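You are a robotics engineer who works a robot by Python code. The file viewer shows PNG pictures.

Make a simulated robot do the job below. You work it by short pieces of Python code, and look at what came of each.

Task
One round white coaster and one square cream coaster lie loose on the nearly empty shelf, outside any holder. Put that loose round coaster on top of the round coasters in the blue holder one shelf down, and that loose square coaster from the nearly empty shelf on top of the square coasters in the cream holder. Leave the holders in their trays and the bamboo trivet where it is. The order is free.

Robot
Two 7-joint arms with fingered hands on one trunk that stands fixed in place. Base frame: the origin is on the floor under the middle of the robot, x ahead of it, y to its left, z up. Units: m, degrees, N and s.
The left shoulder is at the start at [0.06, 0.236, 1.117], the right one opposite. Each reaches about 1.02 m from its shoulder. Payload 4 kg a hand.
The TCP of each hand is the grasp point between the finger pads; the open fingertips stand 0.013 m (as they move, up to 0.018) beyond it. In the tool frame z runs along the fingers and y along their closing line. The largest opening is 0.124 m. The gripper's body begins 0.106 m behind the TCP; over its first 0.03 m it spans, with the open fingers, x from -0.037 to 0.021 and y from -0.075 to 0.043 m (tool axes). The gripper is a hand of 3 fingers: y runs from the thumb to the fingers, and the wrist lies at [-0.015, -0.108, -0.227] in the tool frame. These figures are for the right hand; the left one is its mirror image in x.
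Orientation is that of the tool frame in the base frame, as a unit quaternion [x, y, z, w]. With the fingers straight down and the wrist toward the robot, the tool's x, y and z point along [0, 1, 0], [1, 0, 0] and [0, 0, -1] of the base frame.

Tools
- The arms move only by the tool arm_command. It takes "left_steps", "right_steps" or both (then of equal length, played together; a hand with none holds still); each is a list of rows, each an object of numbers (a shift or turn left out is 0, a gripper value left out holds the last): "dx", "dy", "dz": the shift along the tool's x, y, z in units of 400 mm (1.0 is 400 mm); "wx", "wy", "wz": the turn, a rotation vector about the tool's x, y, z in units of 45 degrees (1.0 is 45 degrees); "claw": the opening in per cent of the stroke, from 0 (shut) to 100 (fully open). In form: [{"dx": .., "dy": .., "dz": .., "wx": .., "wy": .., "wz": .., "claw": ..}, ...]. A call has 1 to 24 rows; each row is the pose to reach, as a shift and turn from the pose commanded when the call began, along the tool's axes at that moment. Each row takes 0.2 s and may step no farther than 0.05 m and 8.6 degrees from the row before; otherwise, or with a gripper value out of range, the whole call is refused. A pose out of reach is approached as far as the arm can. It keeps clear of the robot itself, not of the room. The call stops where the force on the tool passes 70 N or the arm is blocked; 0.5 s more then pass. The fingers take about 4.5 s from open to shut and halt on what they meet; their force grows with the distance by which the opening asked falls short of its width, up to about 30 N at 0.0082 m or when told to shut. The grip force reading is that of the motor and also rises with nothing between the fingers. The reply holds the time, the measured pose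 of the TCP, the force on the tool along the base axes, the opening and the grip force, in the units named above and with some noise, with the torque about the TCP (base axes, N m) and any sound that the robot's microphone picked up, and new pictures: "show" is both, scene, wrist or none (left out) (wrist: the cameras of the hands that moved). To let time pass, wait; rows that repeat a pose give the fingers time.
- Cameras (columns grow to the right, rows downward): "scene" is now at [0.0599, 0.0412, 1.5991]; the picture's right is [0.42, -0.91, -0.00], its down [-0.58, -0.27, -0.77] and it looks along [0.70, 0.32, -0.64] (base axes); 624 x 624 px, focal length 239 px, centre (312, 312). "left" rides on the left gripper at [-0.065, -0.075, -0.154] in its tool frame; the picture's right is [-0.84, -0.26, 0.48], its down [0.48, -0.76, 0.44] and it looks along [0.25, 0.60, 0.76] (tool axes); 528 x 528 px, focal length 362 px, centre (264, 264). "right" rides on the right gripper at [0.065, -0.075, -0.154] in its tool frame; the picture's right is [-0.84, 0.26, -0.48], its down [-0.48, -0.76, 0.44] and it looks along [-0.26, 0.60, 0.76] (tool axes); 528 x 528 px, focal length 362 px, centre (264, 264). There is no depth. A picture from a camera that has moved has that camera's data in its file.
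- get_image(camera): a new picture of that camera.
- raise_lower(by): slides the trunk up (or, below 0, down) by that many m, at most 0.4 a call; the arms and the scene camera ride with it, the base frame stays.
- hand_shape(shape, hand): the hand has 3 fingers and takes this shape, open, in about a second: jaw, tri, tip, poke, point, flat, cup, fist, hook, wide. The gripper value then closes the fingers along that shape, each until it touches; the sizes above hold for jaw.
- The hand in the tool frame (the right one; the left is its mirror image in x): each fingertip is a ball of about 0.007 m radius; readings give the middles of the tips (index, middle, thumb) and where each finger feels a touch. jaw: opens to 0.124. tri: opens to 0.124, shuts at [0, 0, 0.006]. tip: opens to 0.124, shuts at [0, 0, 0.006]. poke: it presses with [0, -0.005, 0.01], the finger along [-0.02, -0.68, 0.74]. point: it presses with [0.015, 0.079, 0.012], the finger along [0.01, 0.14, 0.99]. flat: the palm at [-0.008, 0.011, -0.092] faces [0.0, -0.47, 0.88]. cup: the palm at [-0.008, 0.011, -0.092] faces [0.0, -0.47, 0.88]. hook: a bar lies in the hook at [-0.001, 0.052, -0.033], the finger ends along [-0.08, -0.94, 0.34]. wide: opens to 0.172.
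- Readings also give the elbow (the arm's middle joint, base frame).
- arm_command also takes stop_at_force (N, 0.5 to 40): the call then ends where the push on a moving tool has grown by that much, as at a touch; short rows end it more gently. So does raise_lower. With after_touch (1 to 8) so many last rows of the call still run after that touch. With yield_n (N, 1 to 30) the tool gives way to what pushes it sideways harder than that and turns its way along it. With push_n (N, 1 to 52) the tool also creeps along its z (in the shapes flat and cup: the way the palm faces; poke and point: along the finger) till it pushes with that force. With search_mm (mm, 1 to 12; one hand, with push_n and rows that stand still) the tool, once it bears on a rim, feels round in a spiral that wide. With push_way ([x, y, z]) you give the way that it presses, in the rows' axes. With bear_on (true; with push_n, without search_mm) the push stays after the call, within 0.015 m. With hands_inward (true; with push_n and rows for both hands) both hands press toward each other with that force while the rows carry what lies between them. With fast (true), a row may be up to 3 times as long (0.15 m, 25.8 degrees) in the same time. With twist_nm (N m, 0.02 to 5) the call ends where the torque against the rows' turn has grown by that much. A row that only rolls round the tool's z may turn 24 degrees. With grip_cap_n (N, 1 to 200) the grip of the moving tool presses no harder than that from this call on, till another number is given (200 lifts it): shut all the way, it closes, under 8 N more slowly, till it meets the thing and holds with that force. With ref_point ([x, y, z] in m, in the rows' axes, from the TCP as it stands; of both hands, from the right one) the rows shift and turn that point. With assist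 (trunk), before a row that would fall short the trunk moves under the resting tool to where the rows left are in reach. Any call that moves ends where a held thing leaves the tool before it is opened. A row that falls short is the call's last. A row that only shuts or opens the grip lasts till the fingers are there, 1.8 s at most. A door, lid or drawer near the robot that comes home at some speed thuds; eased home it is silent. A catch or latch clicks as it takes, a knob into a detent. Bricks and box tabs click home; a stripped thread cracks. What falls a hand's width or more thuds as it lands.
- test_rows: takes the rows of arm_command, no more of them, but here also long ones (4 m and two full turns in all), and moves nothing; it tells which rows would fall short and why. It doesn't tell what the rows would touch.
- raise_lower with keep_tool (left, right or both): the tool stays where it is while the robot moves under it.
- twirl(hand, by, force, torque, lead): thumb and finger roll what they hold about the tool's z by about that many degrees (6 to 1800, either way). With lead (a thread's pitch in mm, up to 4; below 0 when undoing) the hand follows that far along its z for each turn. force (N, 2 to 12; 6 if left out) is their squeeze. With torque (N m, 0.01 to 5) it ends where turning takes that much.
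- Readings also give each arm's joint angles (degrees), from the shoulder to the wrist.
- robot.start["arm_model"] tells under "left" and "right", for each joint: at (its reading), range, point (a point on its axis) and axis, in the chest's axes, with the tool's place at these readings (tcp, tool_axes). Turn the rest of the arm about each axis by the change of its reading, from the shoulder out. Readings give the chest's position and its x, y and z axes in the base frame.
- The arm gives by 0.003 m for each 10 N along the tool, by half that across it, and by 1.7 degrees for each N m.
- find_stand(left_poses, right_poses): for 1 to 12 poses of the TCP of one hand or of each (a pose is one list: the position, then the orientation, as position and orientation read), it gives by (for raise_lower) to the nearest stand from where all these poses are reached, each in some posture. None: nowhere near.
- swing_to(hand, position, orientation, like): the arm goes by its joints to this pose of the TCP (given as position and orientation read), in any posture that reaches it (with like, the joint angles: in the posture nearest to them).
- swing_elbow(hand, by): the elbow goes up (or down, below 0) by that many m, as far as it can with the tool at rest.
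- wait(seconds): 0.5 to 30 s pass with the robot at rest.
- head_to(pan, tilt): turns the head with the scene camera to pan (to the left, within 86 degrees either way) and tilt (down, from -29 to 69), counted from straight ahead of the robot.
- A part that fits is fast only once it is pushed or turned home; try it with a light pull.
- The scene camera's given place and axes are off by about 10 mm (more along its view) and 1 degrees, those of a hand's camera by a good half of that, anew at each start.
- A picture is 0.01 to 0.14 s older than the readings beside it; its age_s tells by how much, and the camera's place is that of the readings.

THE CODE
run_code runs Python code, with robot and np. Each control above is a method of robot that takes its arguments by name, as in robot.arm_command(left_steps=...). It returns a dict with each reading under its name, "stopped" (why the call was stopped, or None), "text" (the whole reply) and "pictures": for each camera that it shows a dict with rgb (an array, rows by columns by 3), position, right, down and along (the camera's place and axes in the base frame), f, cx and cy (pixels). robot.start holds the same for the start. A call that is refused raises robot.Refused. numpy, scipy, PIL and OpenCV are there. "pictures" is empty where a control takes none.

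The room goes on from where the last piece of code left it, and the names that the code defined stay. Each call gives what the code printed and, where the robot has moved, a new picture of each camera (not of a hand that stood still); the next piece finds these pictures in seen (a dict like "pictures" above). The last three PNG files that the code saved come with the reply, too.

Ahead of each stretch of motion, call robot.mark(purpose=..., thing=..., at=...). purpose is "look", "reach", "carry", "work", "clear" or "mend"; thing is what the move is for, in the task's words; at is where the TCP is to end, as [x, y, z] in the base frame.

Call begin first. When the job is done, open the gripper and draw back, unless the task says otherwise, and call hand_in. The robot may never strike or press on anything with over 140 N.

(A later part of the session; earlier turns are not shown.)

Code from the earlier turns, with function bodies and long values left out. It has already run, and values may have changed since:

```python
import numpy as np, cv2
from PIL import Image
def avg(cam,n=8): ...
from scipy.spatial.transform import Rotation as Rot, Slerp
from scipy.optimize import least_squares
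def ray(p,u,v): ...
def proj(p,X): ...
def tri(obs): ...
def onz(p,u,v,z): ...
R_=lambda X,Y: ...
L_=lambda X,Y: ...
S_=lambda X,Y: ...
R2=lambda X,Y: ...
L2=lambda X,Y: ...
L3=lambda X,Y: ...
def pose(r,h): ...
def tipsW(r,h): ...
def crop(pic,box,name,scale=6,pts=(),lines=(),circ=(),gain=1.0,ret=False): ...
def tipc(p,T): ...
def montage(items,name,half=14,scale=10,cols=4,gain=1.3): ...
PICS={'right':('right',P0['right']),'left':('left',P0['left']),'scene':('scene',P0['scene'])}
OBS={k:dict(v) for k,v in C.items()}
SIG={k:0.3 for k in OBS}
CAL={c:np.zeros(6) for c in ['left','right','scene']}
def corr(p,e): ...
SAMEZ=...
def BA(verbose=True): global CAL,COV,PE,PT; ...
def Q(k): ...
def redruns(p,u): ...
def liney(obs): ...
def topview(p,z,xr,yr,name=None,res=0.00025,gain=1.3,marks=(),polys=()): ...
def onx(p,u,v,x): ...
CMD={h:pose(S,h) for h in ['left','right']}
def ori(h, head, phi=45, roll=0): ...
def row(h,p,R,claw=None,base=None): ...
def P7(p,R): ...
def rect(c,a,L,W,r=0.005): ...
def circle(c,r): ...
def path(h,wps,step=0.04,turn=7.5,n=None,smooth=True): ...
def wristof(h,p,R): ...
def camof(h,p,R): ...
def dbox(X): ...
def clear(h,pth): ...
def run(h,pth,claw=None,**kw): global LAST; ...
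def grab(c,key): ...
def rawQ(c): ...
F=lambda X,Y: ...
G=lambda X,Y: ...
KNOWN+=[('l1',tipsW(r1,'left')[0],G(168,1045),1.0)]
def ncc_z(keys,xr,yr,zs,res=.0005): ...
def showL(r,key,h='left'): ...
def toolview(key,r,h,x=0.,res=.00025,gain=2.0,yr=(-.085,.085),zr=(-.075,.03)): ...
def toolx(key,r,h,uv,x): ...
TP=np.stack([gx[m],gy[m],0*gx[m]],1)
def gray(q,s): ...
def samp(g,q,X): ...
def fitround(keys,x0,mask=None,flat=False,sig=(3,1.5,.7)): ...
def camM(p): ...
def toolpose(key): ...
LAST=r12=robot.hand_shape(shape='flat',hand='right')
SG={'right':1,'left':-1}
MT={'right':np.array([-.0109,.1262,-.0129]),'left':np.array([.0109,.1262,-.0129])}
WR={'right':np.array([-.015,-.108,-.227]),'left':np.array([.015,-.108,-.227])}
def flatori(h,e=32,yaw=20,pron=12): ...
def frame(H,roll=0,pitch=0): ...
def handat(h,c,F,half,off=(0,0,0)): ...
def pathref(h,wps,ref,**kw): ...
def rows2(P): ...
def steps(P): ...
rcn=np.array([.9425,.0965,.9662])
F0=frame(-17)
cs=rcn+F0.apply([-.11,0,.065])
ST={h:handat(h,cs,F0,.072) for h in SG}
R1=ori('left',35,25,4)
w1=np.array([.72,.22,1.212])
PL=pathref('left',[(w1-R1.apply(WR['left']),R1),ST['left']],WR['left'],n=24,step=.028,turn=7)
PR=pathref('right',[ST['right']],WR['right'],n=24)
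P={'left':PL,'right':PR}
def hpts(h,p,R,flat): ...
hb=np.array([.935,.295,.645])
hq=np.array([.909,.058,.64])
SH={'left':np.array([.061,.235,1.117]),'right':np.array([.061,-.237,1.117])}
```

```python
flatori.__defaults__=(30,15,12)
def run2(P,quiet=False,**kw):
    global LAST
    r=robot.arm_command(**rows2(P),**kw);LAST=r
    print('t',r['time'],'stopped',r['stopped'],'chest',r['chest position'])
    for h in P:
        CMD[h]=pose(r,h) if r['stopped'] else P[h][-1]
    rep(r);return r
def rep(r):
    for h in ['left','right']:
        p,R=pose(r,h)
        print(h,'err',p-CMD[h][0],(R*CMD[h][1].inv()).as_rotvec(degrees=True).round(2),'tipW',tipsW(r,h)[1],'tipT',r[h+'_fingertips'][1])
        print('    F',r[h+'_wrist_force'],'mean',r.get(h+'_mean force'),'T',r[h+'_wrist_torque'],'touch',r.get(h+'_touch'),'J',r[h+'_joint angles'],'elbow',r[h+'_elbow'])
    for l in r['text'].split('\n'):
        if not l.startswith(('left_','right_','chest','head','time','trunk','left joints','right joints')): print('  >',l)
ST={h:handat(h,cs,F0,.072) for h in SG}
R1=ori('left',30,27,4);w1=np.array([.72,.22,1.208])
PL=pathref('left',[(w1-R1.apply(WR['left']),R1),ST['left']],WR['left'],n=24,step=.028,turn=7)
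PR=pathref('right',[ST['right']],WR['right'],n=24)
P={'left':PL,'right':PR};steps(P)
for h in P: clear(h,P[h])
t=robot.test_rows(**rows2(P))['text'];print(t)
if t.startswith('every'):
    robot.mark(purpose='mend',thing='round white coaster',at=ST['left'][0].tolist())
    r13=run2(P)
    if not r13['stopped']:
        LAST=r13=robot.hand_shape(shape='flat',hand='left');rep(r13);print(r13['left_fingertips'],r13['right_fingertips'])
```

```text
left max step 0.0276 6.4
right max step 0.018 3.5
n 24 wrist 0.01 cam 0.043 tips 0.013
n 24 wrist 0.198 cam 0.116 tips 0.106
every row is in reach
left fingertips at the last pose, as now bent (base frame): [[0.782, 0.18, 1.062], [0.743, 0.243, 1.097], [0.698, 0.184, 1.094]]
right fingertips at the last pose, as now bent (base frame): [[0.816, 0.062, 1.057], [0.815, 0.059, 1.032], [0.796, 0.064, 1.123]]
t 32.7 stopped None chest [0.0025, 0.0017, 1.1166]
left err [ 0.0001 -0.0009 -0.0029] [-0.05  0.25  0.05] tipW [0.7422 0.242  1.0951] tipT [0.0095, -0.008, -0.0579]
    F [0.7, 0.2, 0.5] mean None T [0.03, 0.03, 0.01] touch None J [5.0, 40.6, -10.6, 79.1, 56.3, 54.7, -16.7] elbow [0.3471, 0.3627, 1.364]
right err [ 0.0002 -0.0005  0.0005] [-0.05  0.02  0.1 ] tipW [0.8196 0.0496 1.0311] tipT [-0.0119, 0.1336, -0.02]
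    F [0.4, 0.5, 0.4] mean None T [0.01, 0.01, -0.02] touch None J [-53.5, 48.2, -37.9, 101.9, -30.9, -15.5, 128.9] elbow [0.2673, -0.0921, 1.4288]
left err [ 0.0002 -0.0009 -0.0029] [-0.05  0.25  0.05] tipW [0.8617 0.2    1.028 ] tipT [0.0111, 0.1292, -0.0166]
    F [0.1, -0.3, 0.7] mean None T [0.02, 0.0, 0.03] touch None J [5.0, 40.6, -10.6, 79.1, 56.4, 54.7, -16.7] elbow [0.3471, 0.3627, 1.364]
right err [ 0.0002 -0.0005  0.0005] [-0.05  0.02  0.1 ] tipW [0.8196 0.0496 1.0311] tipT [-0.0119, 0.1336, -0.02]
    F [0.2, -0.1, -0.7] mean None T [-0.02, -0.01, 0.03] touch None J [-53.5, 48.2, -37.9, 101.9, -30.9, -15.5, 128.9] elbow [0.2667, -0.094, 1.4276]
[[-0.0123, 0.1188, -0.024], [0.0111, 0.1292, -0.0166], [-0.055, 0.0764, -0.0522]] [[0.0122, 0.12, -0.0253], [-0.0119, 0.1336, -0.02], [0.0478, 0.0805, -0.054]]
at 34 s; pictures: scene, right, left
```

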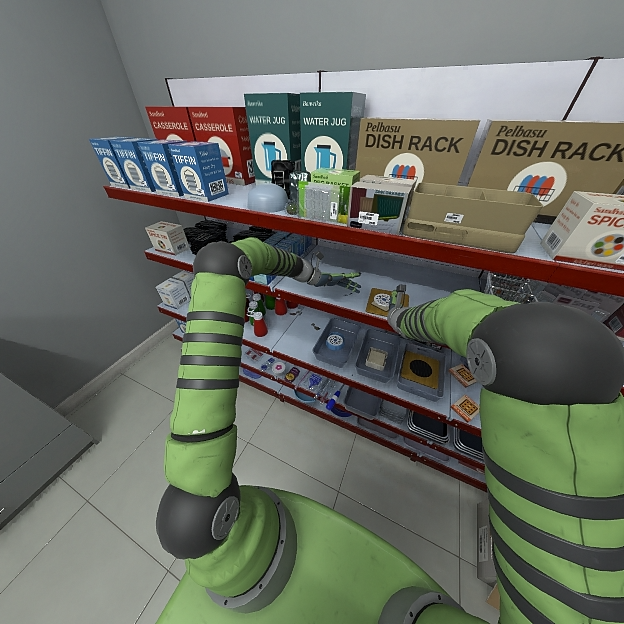

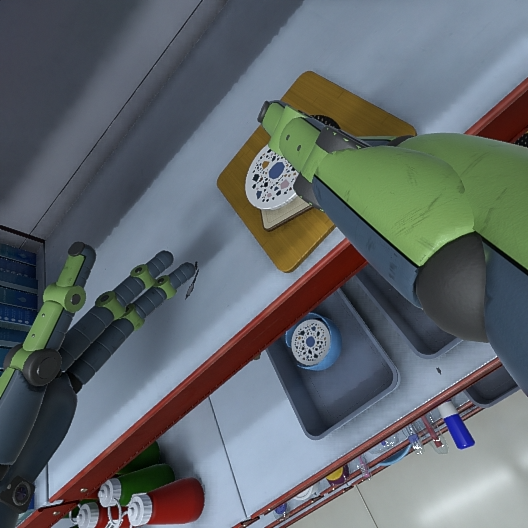

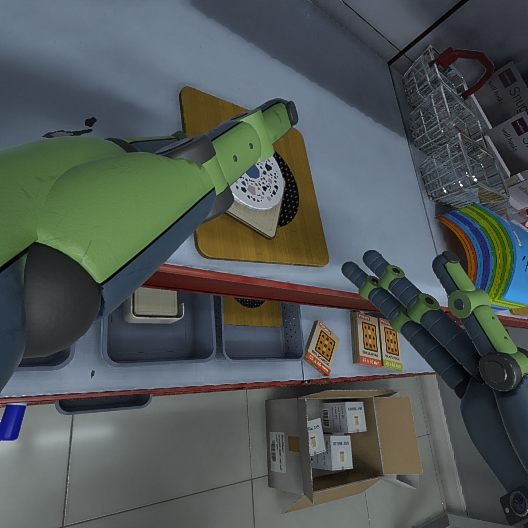

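```python
MT={'right':np.array([-.0119,.1335,-.02]),'left':np.array([.0119,.1335,-.02])}
grab('left','l13');grab('right','r13');grab('scene','s13')
ql,qr=Q('l13'),Q('r13')
it=[(qr,proj(qr,PT[n])) for n in ['bc','bb','bd','chipD']]+[(ql,proj(ql,PT[n])) for n in ['chipU','chipD','hinge','scrR2']]+[(qr,proj(qr,rcn)),(ql,proj(ql,rcn)),(qr,proj(qr,PT['scrL']))]
montage(it,'a.png',gain=1.6)
def tipnow(r,h): p,R=pose(r,h);return p+R.apply(MT[h])
a=crop(qr,(120,230,210,320),None,7,gain=2,circ=tipc(qr,[tipnow(r13,'left')]),ret=True)
b=crop(ql,(330,230,420,320),None,7,gain=2,circ=tipc(ql,[tipnow(r13,'right')]),ret=True)
Image.fromarray(np.hstack([a,b])).save('b.png')
crop(qr,(270,300,360,385),'c.png',11,gain=1.6)
```

```text
at 34 s; pictures: a.png, b.png, c.png
```

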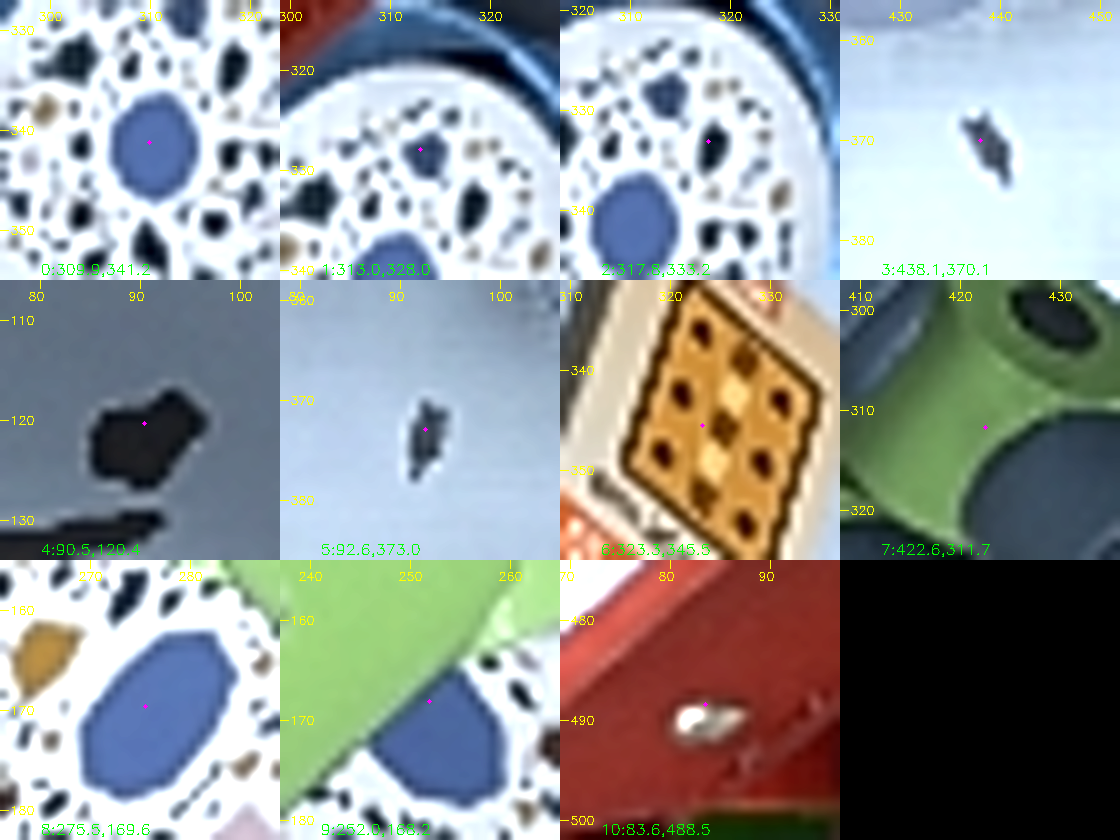

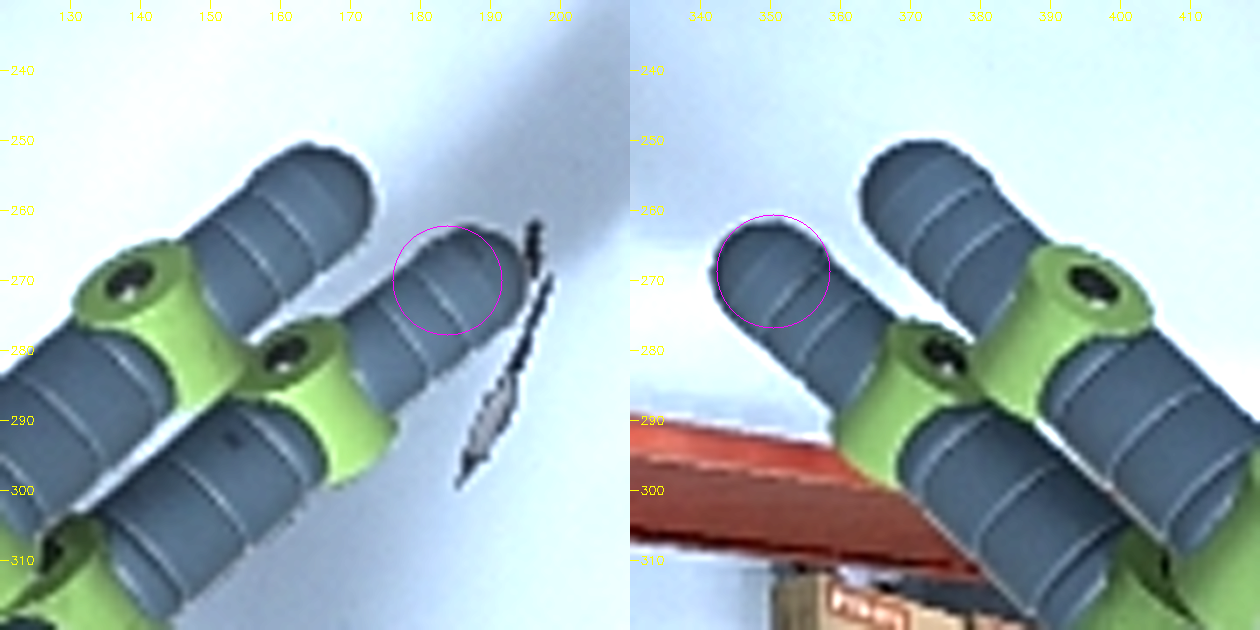

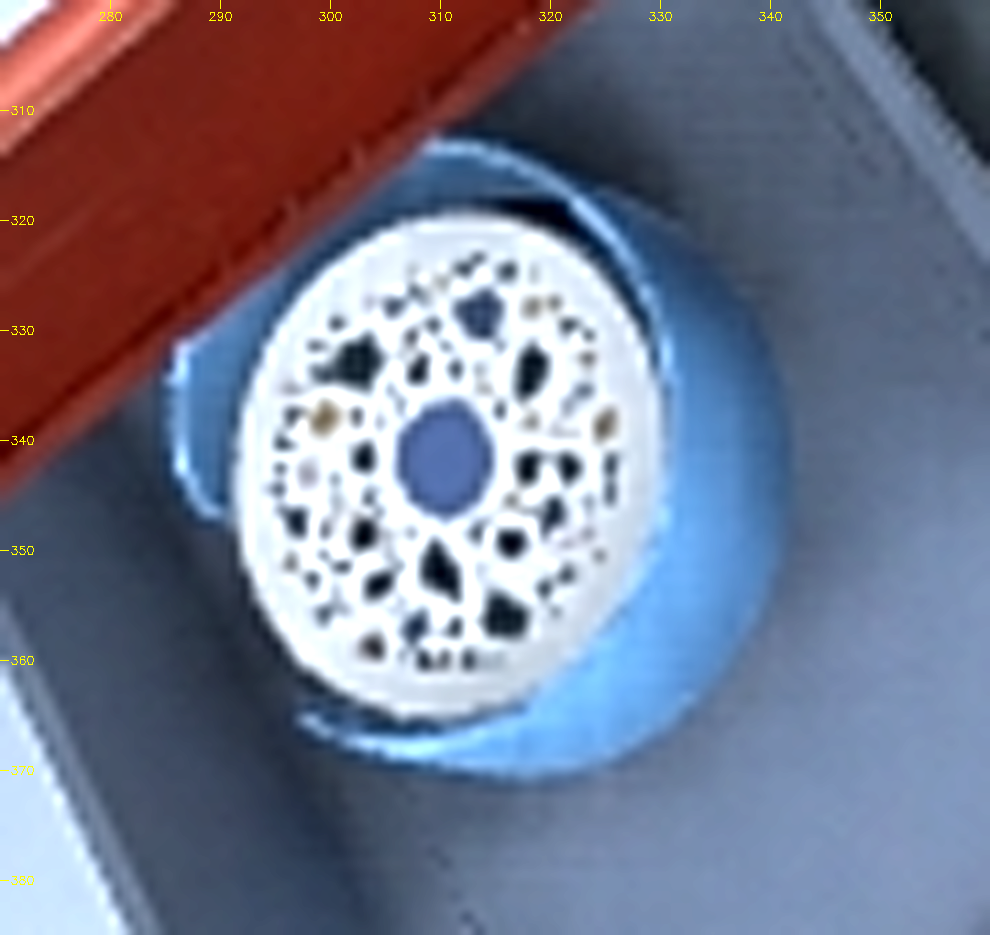

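```python
import inspect
Hh=lambda X,Y:(270+X/11,300+Y/11)
OBS['bc']['r13']=Hh(445,458);OBS['bb']['r13']=Hh(480,314);OBS['bd']['r13']=Hh(531,372);OBS['bo']['r13']=Hh(604,425)
OBS['chipD']['r13']=(438.8,370.9);OBS['chipD']['l13']=(92.7,373.6);OBS['chipU']['l13']=(90.3,121.8);OBS['hinge']['l13']=(325.3,345.7);OBS['scrL']['r13']=(83.8,490.2)
def BA(verbose=True,show=None):
    global CAL,PT,PE
    cams=['left','right','scene'];names=list(OBS);pk=sorted({k for n in names for k in OBS[n]}|{k[0] for k in KNOWN})
    X0=[tri([(Q(c),uv) for c,uv in OBS[n].items()])[0] for n in names]
    x0=np.concatenate([CAL[c] for c in cams]+[np.zeros(6*len(pk))]+X0);o=18+6*len(pk)
    def res(x):
        E={c:x[6*i:6*i+6] for i,c in enumerate(cams)};pe={k:x[18+6*i:24+6*i] for i,k in enumerate(pk)}
        X={n:x[o+3*i:o+3+3*i] for i,n in enumerate(names)};Qs={k:corr(PICS[k][1],E[PICS[k][0]]+pe[k]) for k in pk};r=[]
        for c in cams: r+=list(E[c]/((1 if c=='scene' else .55)*np.array([.006,.006,.012,.011,.011,.011])))
        for k in pk: r+=list(pe[k]/np.array([.0007]*3+[.002]*3))
        for n in names:
            for k,uv in OBS[n].items(): r+=list((proj(Qs[k],X[n])-uv)/SIG.get(n,.3))
        for k,Xk,uv,s in KNOWN: r+=list((proj(Qs[k],Xk)-uv)/(1.6*s))
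        for g,s in SAMEZ:
            for n in g[1:]: r.append((X[n][2]-X[g[0]][2])/s)
        return np.array(r)
    sol=least_squares(res,x0,x_scale=1e-3,loss='soft_l1',f_scale=2,max_nfev=12)
    x=sol.x;sd=np.sqrt(np.diag(np.linalg.inv(sol.jac.T@sol.jac)))
    CAL={c:x[6*i:6*i+6] for i,c in enumerate(cams)};PE={k:x[18+6*i:24+6*i] for i,k in enumerate(pk)};PT={n:x[o+3*i:o+3+3*i] for i,n in enumerate(names)}
    print('rms',np.sqrt(np.mean(sol.fun**2)),'max',np.abs(sol.fun).max())
    for i,c in enumerate(cams): print(c,CAL[c])
    for i,n in enumerate(names):
        if show is None or n in show: print(n,PT[n],sd[o+3*i:o+3+3*i])
BA(show=['rc','bc','chipU','chipD','hc'])
for k,uv in [('r13',(276.6,170.5)),('l11',(287.9,357.2))]: print(k,onz(Q(k),*uv,PT['rc'][2]))
def pair(wps,**kw):
    # wps: list of (centre, frame, half); one common timing for both hands
    n=kw.pop('n',None) or max(len(pathref(h,[handat(h,*w) for w in wps],MT[h],**kw)) for h in SG)
    return {h:pathref(h,[handat(h,*w) for w in wps],MT[h],n=n,**kw) for h in SG}
```

```text
rms 0.35924614978944025 max 1.4630689784978834
left [ 0.0002  0.0003  0.0097  0.0004 -0.0032  0.008 ]
right [0.0003 0.001  0.006  0.001  0.0017 0.0025]
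scene [-0.0016 -0.0002 -0.0077 -0.013   0.0049 -0.0016]
rc [0.9362 0.0946 0.9665] [0.0011 0.0007 0.0009]
hc [0.9028 0.0587 0.6288] [0.0023 0.0014 0.0035]
bc [0.9318 0.2969 0.6217] [0.0018 0.0013 0.0023]
chipU [0.9439 0.2467 0.9499] [0.0014 0.0008 0.0012]
chipD [0.7752 0.1451 0.5895] [0.0013 0.0012 0.0022]
r13 [0.9412 0.0966 0.9665]
l11 [0.9409 0.0981 0.9665]
at 34 s; pictures: none, as the robot has not moved
```

```python
rcn=np.array([.9413,.0972,.9664]);cg=np.array([.9413,.0972,.9685])
P=pair([(cg+F0.apply([-.02,0,.02]),F0,.063),(cg,F0,.059)],step=.022)
steps(P)
for h in P: clear(h,P[h])
t=robot.test_rows(**rows2(P))['text'];print(t)
def look(r,tag,box=None,lines=(),gain=1.6,scale=5,c=None,half=65,name='a.png'):
    ims=[]
    for h in ['left','right']:
        k=h[0]+tag;grab(h,k);q=Q(k);T=[tipsW(r,g)[1] for g in SG]
        u,v=proj(q,np.mean(T,0) if c is None else c);x0=int(np.clip(u-half,0,528-2*half));y0=int(np.clip(v-half,0,528-2*half))
        ims.append(crop(q,(x0,y0,x0+2*half,y0+2*half),None,scale,gain=gain,circ=tipc(q,T),lines=[proj(q,L) for L in lines],ret=True))
    Image.fromarray(np.hstack(ims)).save(name)
if t.startswith('every'):
    robot.mark(purpose='reach',thing='round white coaster',at=P['right'][-1][0].tolist())
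    r14=run2(P)
    look(r14,'14',lines=[circle(rcn,.0425)],half=75)
```

```text
right max step 0.0196 0.0
left max step 0.0196 0.0
n 8 wrist 0.132 cam 0.061 tips 0.034
n 8 wrist 0.056 cam 0.023 tips 0.034
every row is in reach
left fingertips at the last pose, as now bent (base frame): [[0.954, 0.147, 0.994], [0.955, 0.151, 0.969], [0.932, 0.155, 1.057]]
right fingertips at the last pose, as now bent (base frame): [[0.923, 0.046, 0.996], [0.924, 0.041, 0.97], [0.9, 0.048, 1.052]]
t 35.8 stopped None chest [0.0026, 0.0008, 1.1168]
left err [ 0.0008  0.0003 -0.0013] [-0.05  0.25  0.05] tipW [0.9577 0.1538 0.968 ] tipT [0.0111, 0.1317, -0.0201]
    F [-0.3, -0.4, 1.0] mean None T [-0.02, 0.05, 0.0] touch None J [3.7, 59.3, -9.8, 55.0, 55.1, 55.5, -8.7] elbow [0.4167, 0.3215, 1.2645]
right err [-0.0015 -0.0016 -0.0001] [-0.05  0.02  0.1 ] tipW [0.9228 0.0393 0.9684] tipT [-0.0119, 0.1336, -0.02]
    F [0.6, 0.2, 1.0] mean None T [0.0, 0.02, 0.01] touch None J [-35.2, 58.7, -25.4, 82.0, -40.3, -11.8, 131.3] elbow [0.3641, -0.1158, 1.3505]
at 36 s; pictures: scene, right, left, a.png
```

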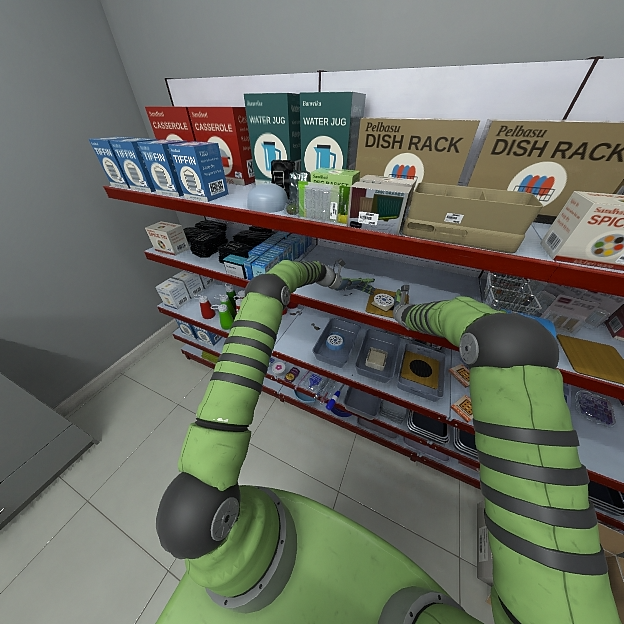

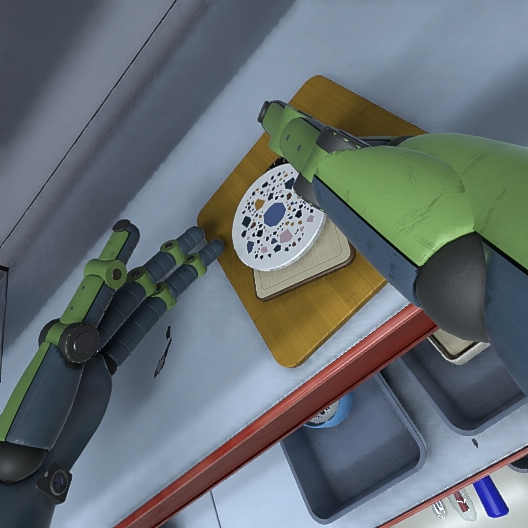

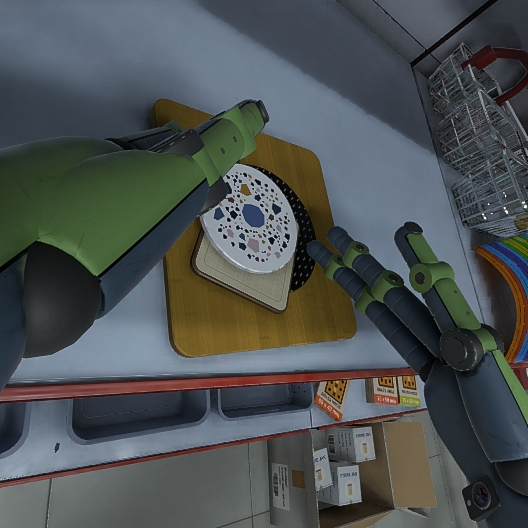

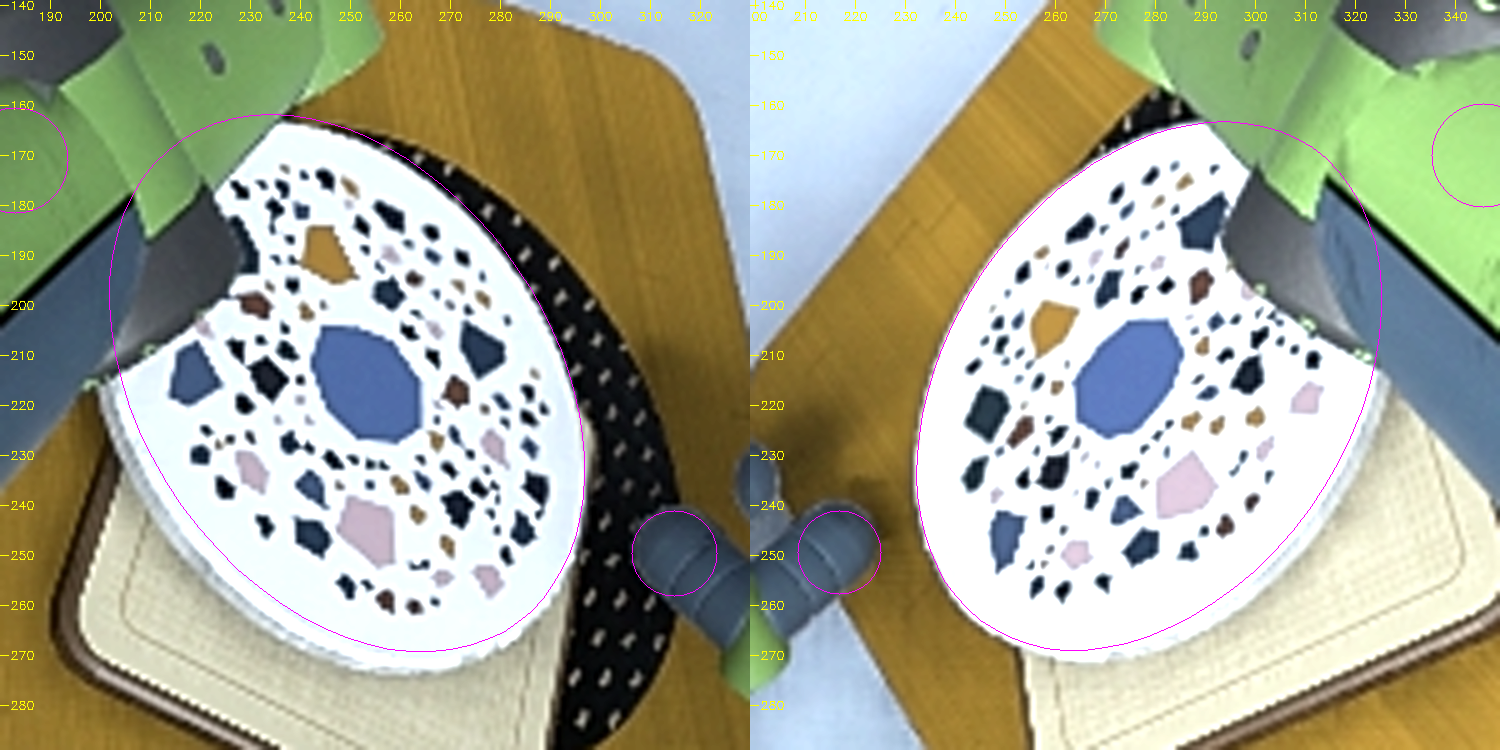

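```python
def seq(L): return {h:[handat(h,*w) for w in L] for h in SG}
cg=np.array([.9413,.0972,.9648]);Z=np.array([0,0,1.])
P=seq([(cg+dz*Z,F0,hf) for dz,hf in [(.002,.0575),(.0005,.0555),(0,.053),(0,.051),(0,.0495),(0,.048),(0,.047),(0,.046),(0,.046)]])
robot.mark(purpose='reach',thing='round white coaster',at=P['right'][-1][0].tolist())
r15=run2(P)
look(r15,'15',lines=[circle(rcn,.0425)],half=75,gain=1.3)
```

```text
t 39.0 stopped None chest [0.0027, 0.0007, 1.1168]
left err [ 0.0014  0.0003 -0.0019] [0.06 0.1  0.41] tipW [0.956  0.1425 0.9644] tipT [0.0105, 0.1329, -0.0208]
    F [0.9, 1.3, 0.3] mean None T [0.06, -0.03, 0.19] touch [None, [0.0085, 0.1324, -0.0164], None] J [3.0, 58.6, -9.3, 57.5, 55.6, 53.2, -9.7] elbow [0.419, 0.3207, 1.274]
right err [-0.0004 -0.0009  0.0003] [-0.32  0.09 -0.29] tipW [0.927  0.0515 0.9654] tipT [-0.0119, 0.1336, -0.02]
    F [-0.7, -3.1, 0.1] mean None T [-0.15, 0.03, -0.24] touch [None, [-0.0098, 0.1314, -0.0145], None] J [-35.8, 60.4, -25.4, 79.7, -39.0, -10.5, 131.3] elbow [0.3636, -0.1049, 1.3424]
at 39 s; pictures: scene, right, left, a.png
```

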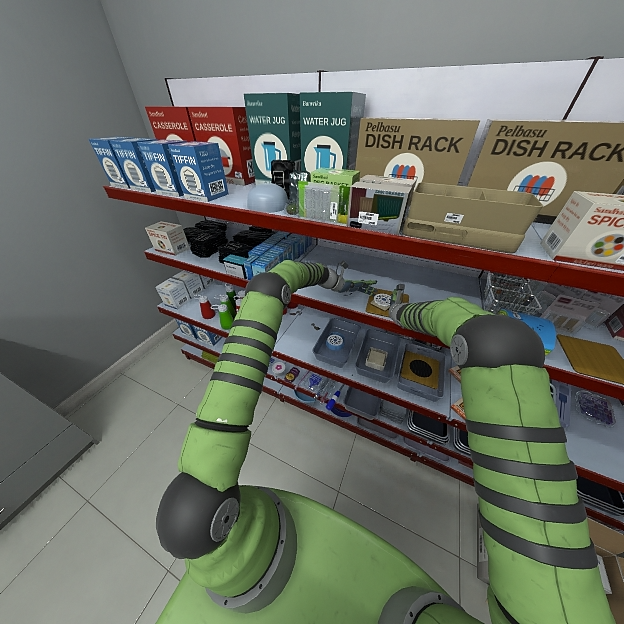

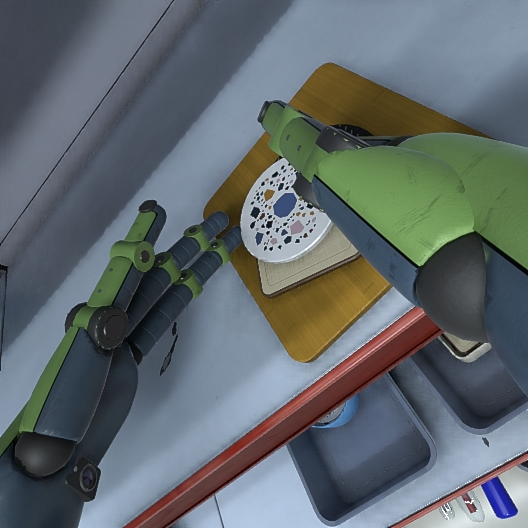

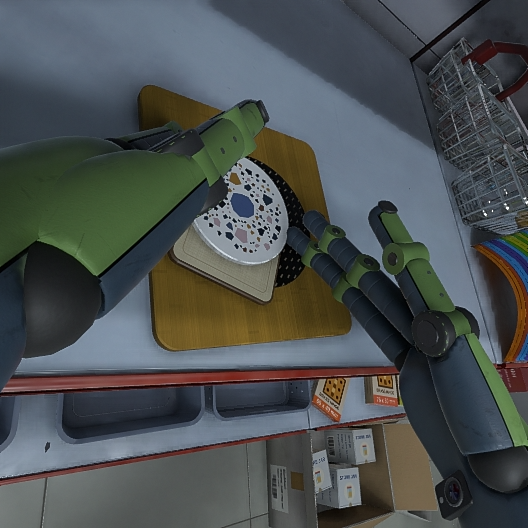

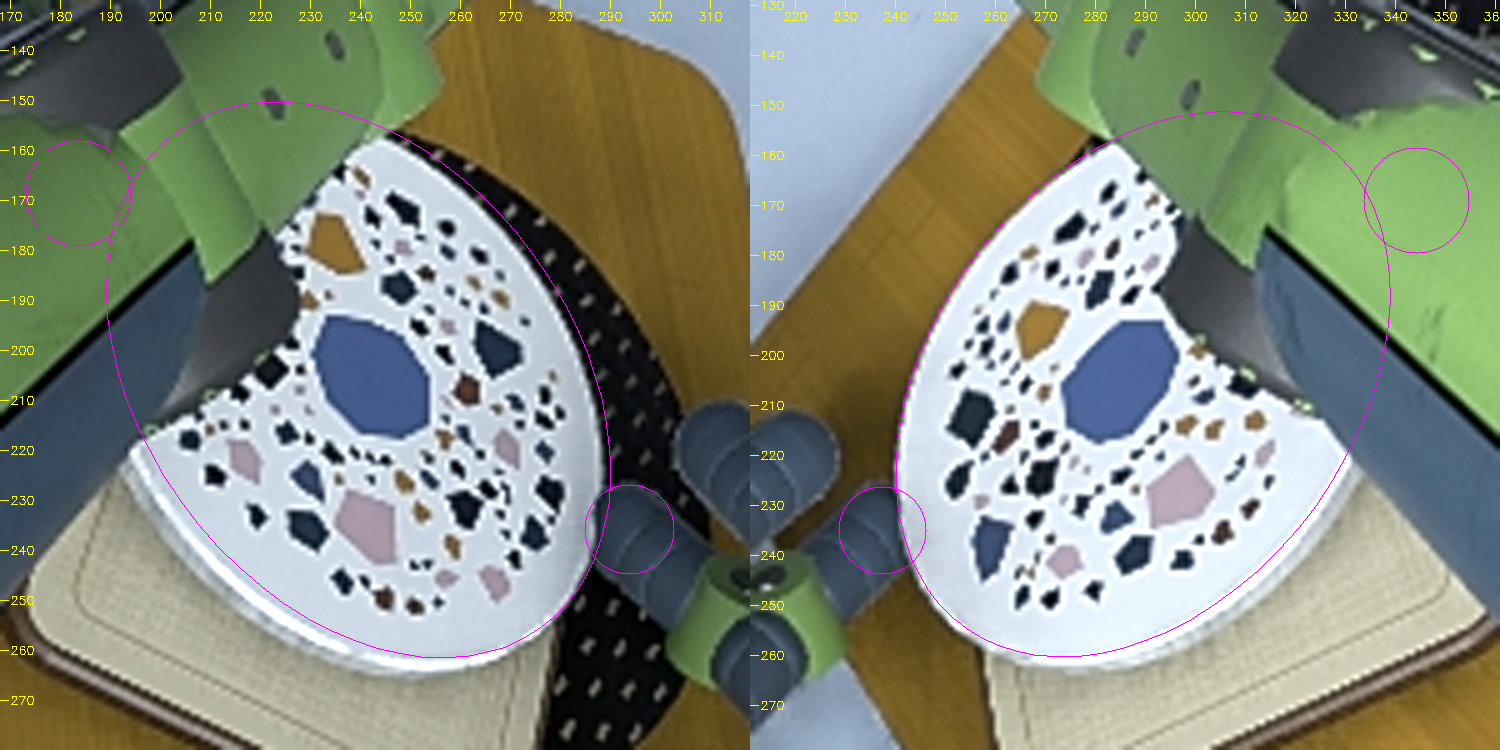

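```python
HF=.0435
P=seq([(cg+dz*Z+F0.apply([-du,0,0]),F0,hf) for du,dz,hf in [(0,0,.045),(0,0,.044),(0,.001,HF),(0,.003,HF),(0,.006,HF),(.002,.010,HF),(.004,.013,HF),(.006,.015,HF),(.006,.015,HF),(.006,.015,HF)]])
robot.mark(purpose='carry',thing='round white coaster',at=P['right'][-1][0].tolist())
r16=run2(P);cc=cg+.015*Z+F0.apply([-.006,0,0])
look(r16,'16',lines=[circle(rcn+cc-cg,.0425)],half=75,gain=1.3)
```

```text
t 41.3 stopped None chest [0.0027, 0.0008, 1.1168]
left err [ 0.0022  0.0027 -0.0005] [0.45 0.14 0.89] tipW [0.9501 0.1457 0.9808] tipT [0.0105, 0.1329, -0.0208]
    F [0.2, 3.0, -0.1] mean [1.29, 3.55, -0.12] T [0.17, 0.0, 0.41] touch [None, [0.0091, 0.131, -0.0162], None] J [2.4, 56.2, -9.3, 60.1, 55.4, 52.5, -9.3] elbow [0.4129, 0.3193, 1.2882]
right err [-0.0008 -0.0004  0.0006] [-0.42  0.15 -0.76] tipW [0.9209 0.0553 0.9807] tipT [-0.0119, 0.1336, -0.02]
    F [-1.2, -3.4, 0.7] mean [-1.27, -3.22, 0.4] T [-0.16, 0.09, -0.45] touch [None, [-0.009, 0.1313, -0.0153], None] J [-36.9, 58.8, -25.3, 80.5, -38.5, -8.9, 131.0] elbow [0.356, -0.1053, 1.354]
at 41 s; pictures: scene, right, left, a.png
```

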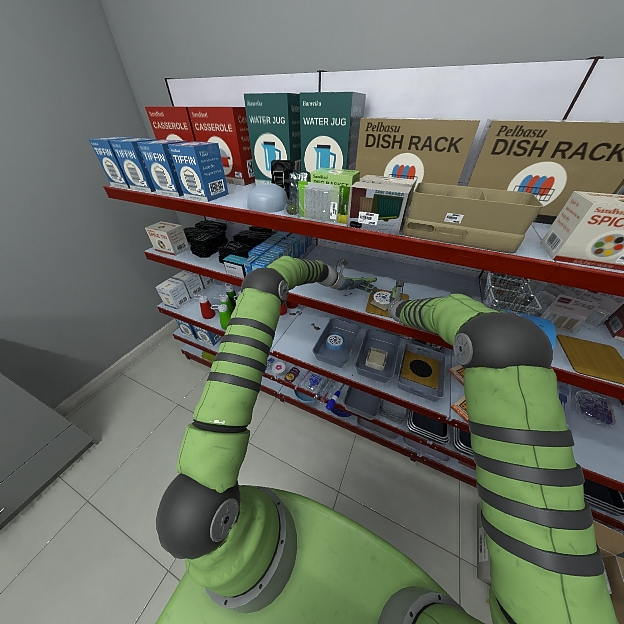

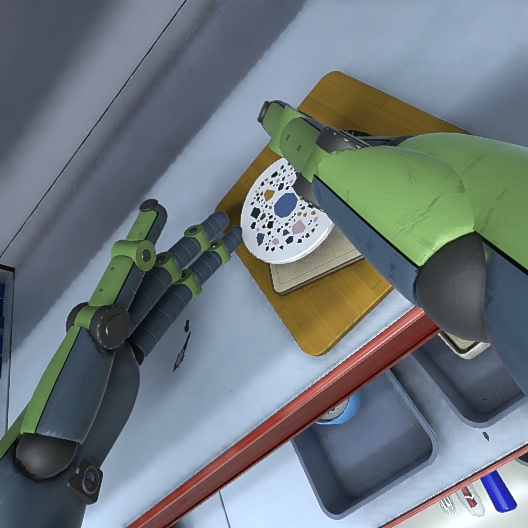

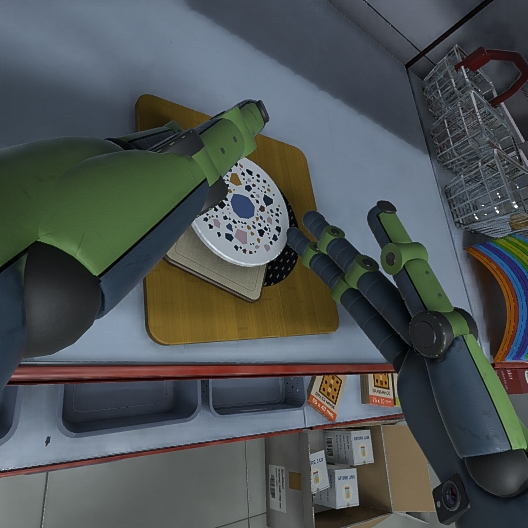

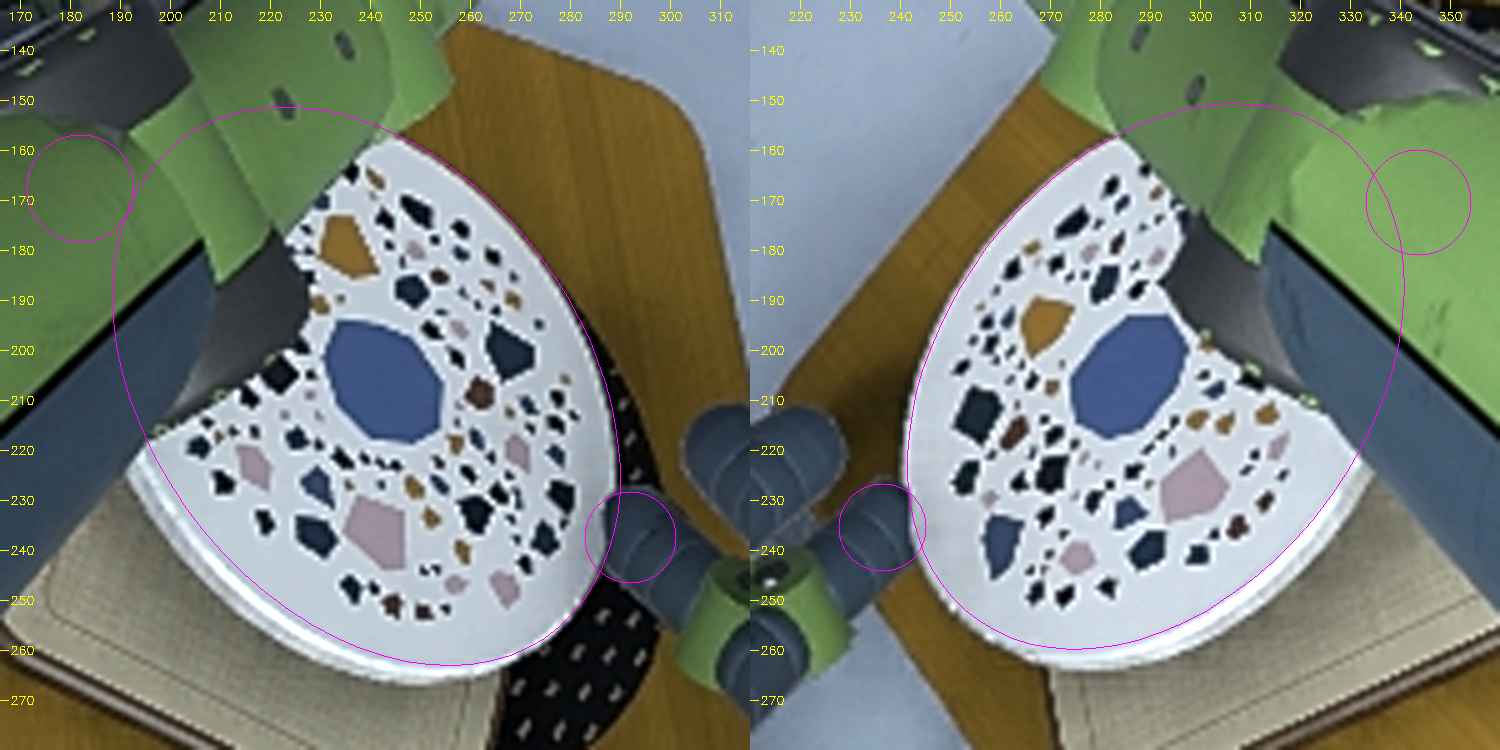

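```python
def hp(q,s):
    g=np.log(q['rgb'].astype('f4').mean(2)+10);return cv2.GaussianBlur(g,(0,0),s)
mkL=(TP@F0.apply([0,1,0])<.008)|((TP@F0.apply([1,0,0])<-.016));mkR=(TP@F0.apply([0,1,0])>-.008)|((TP@F0.apply([1,0,0])<-.016))
RCL=onz(Q('l14'),253.4,215.8,.9664);RCR=onz(Q('r14'),274.6,214.6,.9664);print(RCL,RCR)
def fitround(tag,x0):
    x=np.array(x0,float)
    for s in (2.5,1.2,.6):
        D=[(samp(hp(Q(a+'14'),s),Q(a+'14'),c0+TP[mk]),hp(Q(a+tag),s),Q(a+tag),mk) for a,c0,mk in [('l',RCL,mkL),('r',RCR,mkR)]]
        if len(x)==6: x=np.r_[x,0]
        def f(y):
            o=[]
            for sg,(ref,g,q,mk) in zip((1,-1),D):
                R=frame(y[5]+17,0,0)*F0*frame(0,y[3],y[4])*F0.inv()
                v=samp(g,q,y[:3]/1000+sg*y[6]/1000*frame(y[5]).apply([.8,0,.6])+R.apply(TP[mk]));o.append((v-v.mean())/v.std()-(ref-ref.mean())/ref.std())
            return np.concatenate(o)
        o=least_squares(lambda d:f(x+d-100),np.full(7,100.),diff_step=1e-3);x=x+o.x-100
    print('round mm/roll/pitch/head/skew',x.round(1),'ncc',round(1-np.mean(o.fun**2)/2,3));return x
fitround('15',np.r_[rcn*1000,0,0,-17]);fitround('16',np.r_[(rcn+cc-cg)*1000,0,0,-17])
def cpath(W,n,half):
    # W: rows of x,y,z,heading,roll ; smooth path of the held coaster
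    from scipy.interpolate import PchipInterpolator
    W=np.array(W,float);t=np.r_[0,np.cumsum(np.linalg.norm(np.diff(W*[1,1,1,.002,.002],axis=0),axis=1))]
    w=np.minimum(1,np.minimum(np.arange(1,n+1),np.arange(n,0,-1))/min(5,n/2));s=np.cumsum(w)/w.sum()*t[-1]
    X=PchipInterpolator(t,W)(s);hf=np.broadcast_to(half,n)
    return seq([(x[:3],frame(x[3],x[4]),k) for x,k in zip(X,hf)]),X
HF=.0425
P,X=cpath([np.r_[cc,-17,0],[.885,.17,.988,-9,0],[.855,.225,.988,-2,0]],14,HF)
steps(P)
for h in P: clear(h,P[h])
print(robot.test_rows(**rows2(P))['text'])
P_,X_=cpath([np.r_[cc,-17,0],[.885,.17,.988,-9,0],[.855,.225,.988,-2,0],[.762,.265,.985,7,0]],24,HF)
print(robot.test_rows(**rows2(P_))['text'])
```

```text
[0.9398 0.0976 0.9664] [0.9415 0.0972 0.9664]
round mm/roll/pitch/head/skew [941.2  97.9 965.3  -0.1   0.  -18.2  -0.4] ncc 0.965
round mm/roll/pitch/head/skew [934.9 100.1 981.4   0.2  -0.8 -17.5  -0.2] ncc 0.963
right max step 0.0138 1.7
left max step 0.0133 1.7
n 14 wrist 0.126 cam 0.058 tips 0.046
n 14 wrist 0.067 cam 0.044 tips 0.046
every row is in reach
left fingertips at the last pose, as now bent (base frame): [[0.855, 0.263, 1.014], [0.857, 0.267, 0.988], [0.832, 0.267, 1.07]]
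right fingertips at the last pose, as now bent (base frame): [[0.851, 0.187, 1.015], [0.853, 0.183, 0.989], [0.828, 0.184, 1.071]]
every row is in reach
left fingertips at the last pose, as now bent (base frame): [[0.756, 0.302, 1.011], [0.757, 0.307, 0.985], [0.732, 0.303, 1.067]]
right fingertips at the last pose, as now bent (base frame): [[0.764, 0.227, 1.012], [0.767, 0.223, 0.986], [0.742, 0.22, 1.068]]
at 41 s; pictures: scene
```

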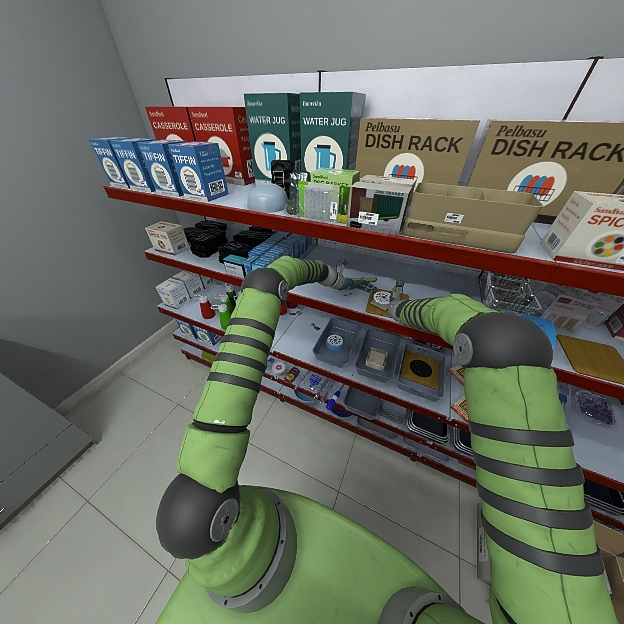

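```python
P,X=cpath([np.r_[cc,-17,0],[.905,.19,.986,-5,0],[.862,.265,.984,7,0]],18,HF)
steps(P)
for h in P: clear(h,P[h])
t=robot.test_rows(**rows2(P))['text'];print(t[:30])
if t.startswith('every'):
    robot.mark(purpose='carry',thing='round white coaster',at=P['right'][-1][0].tolist())
    r17=run2(P);cur=X[-1]
    look(r17,'17',half=75,gain=1.3);fitround('17',np.r_[cur[:3]*1000+[0,0,1.5],0,0,cur[3]])
```

```text
right max step 0.0108 1.8
left max step 0.0104 1.8
n 18 wrist 0.124 cam 0.057 tips 0.046
n 18 wrist 0.067 cam 0.044 tips 0.046
every row is in reach
left fin
t 45.5 stopped None chest [0.0027, 0.0008, 1.1174]
left err [ 0.001   0.0025 -0.0033] [0.25 0.14 1.01] tipW [0.8558 0.3104 0.9825] tipT [0.0103, 0.1318, -0.0196]
    F [-1.8, 4.5, 0.4] mean None T [0.2, 0.08, 0.52] touch [None, [0.0087, 0.1304, -0.0154], None] J [12.0, 34.4, -5.0, 96.9, 78.1, 30.4, -31.4] elbow [0.3099, 0.3966, 1.3834]
right err [ 0.0015 -0.0023  0.002 ] [-0.64 -0.14 -1.28] tipW [0.8682 0.218  0.9885] tipT [-0.01, 0.133, -0.0201]
    F [0.8, -4.2, 0.0] mean None T [-0.22, -0.04, -0.5] touch [None, [-0.0088, 0.1314, -0.016], None] J [-13.9, 61.6, 21.4, 75.5, -66.9, 5.1, 118.5] elbow [0.4117, -0.1932, 1.3001]
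round mm/roll/pitch/head/skew [861.  263.8 986.7  -1.6  -0.6   8.9  -0.3] ncc 0.938
at 46 s; pictures: scene, right, left, a.png
```

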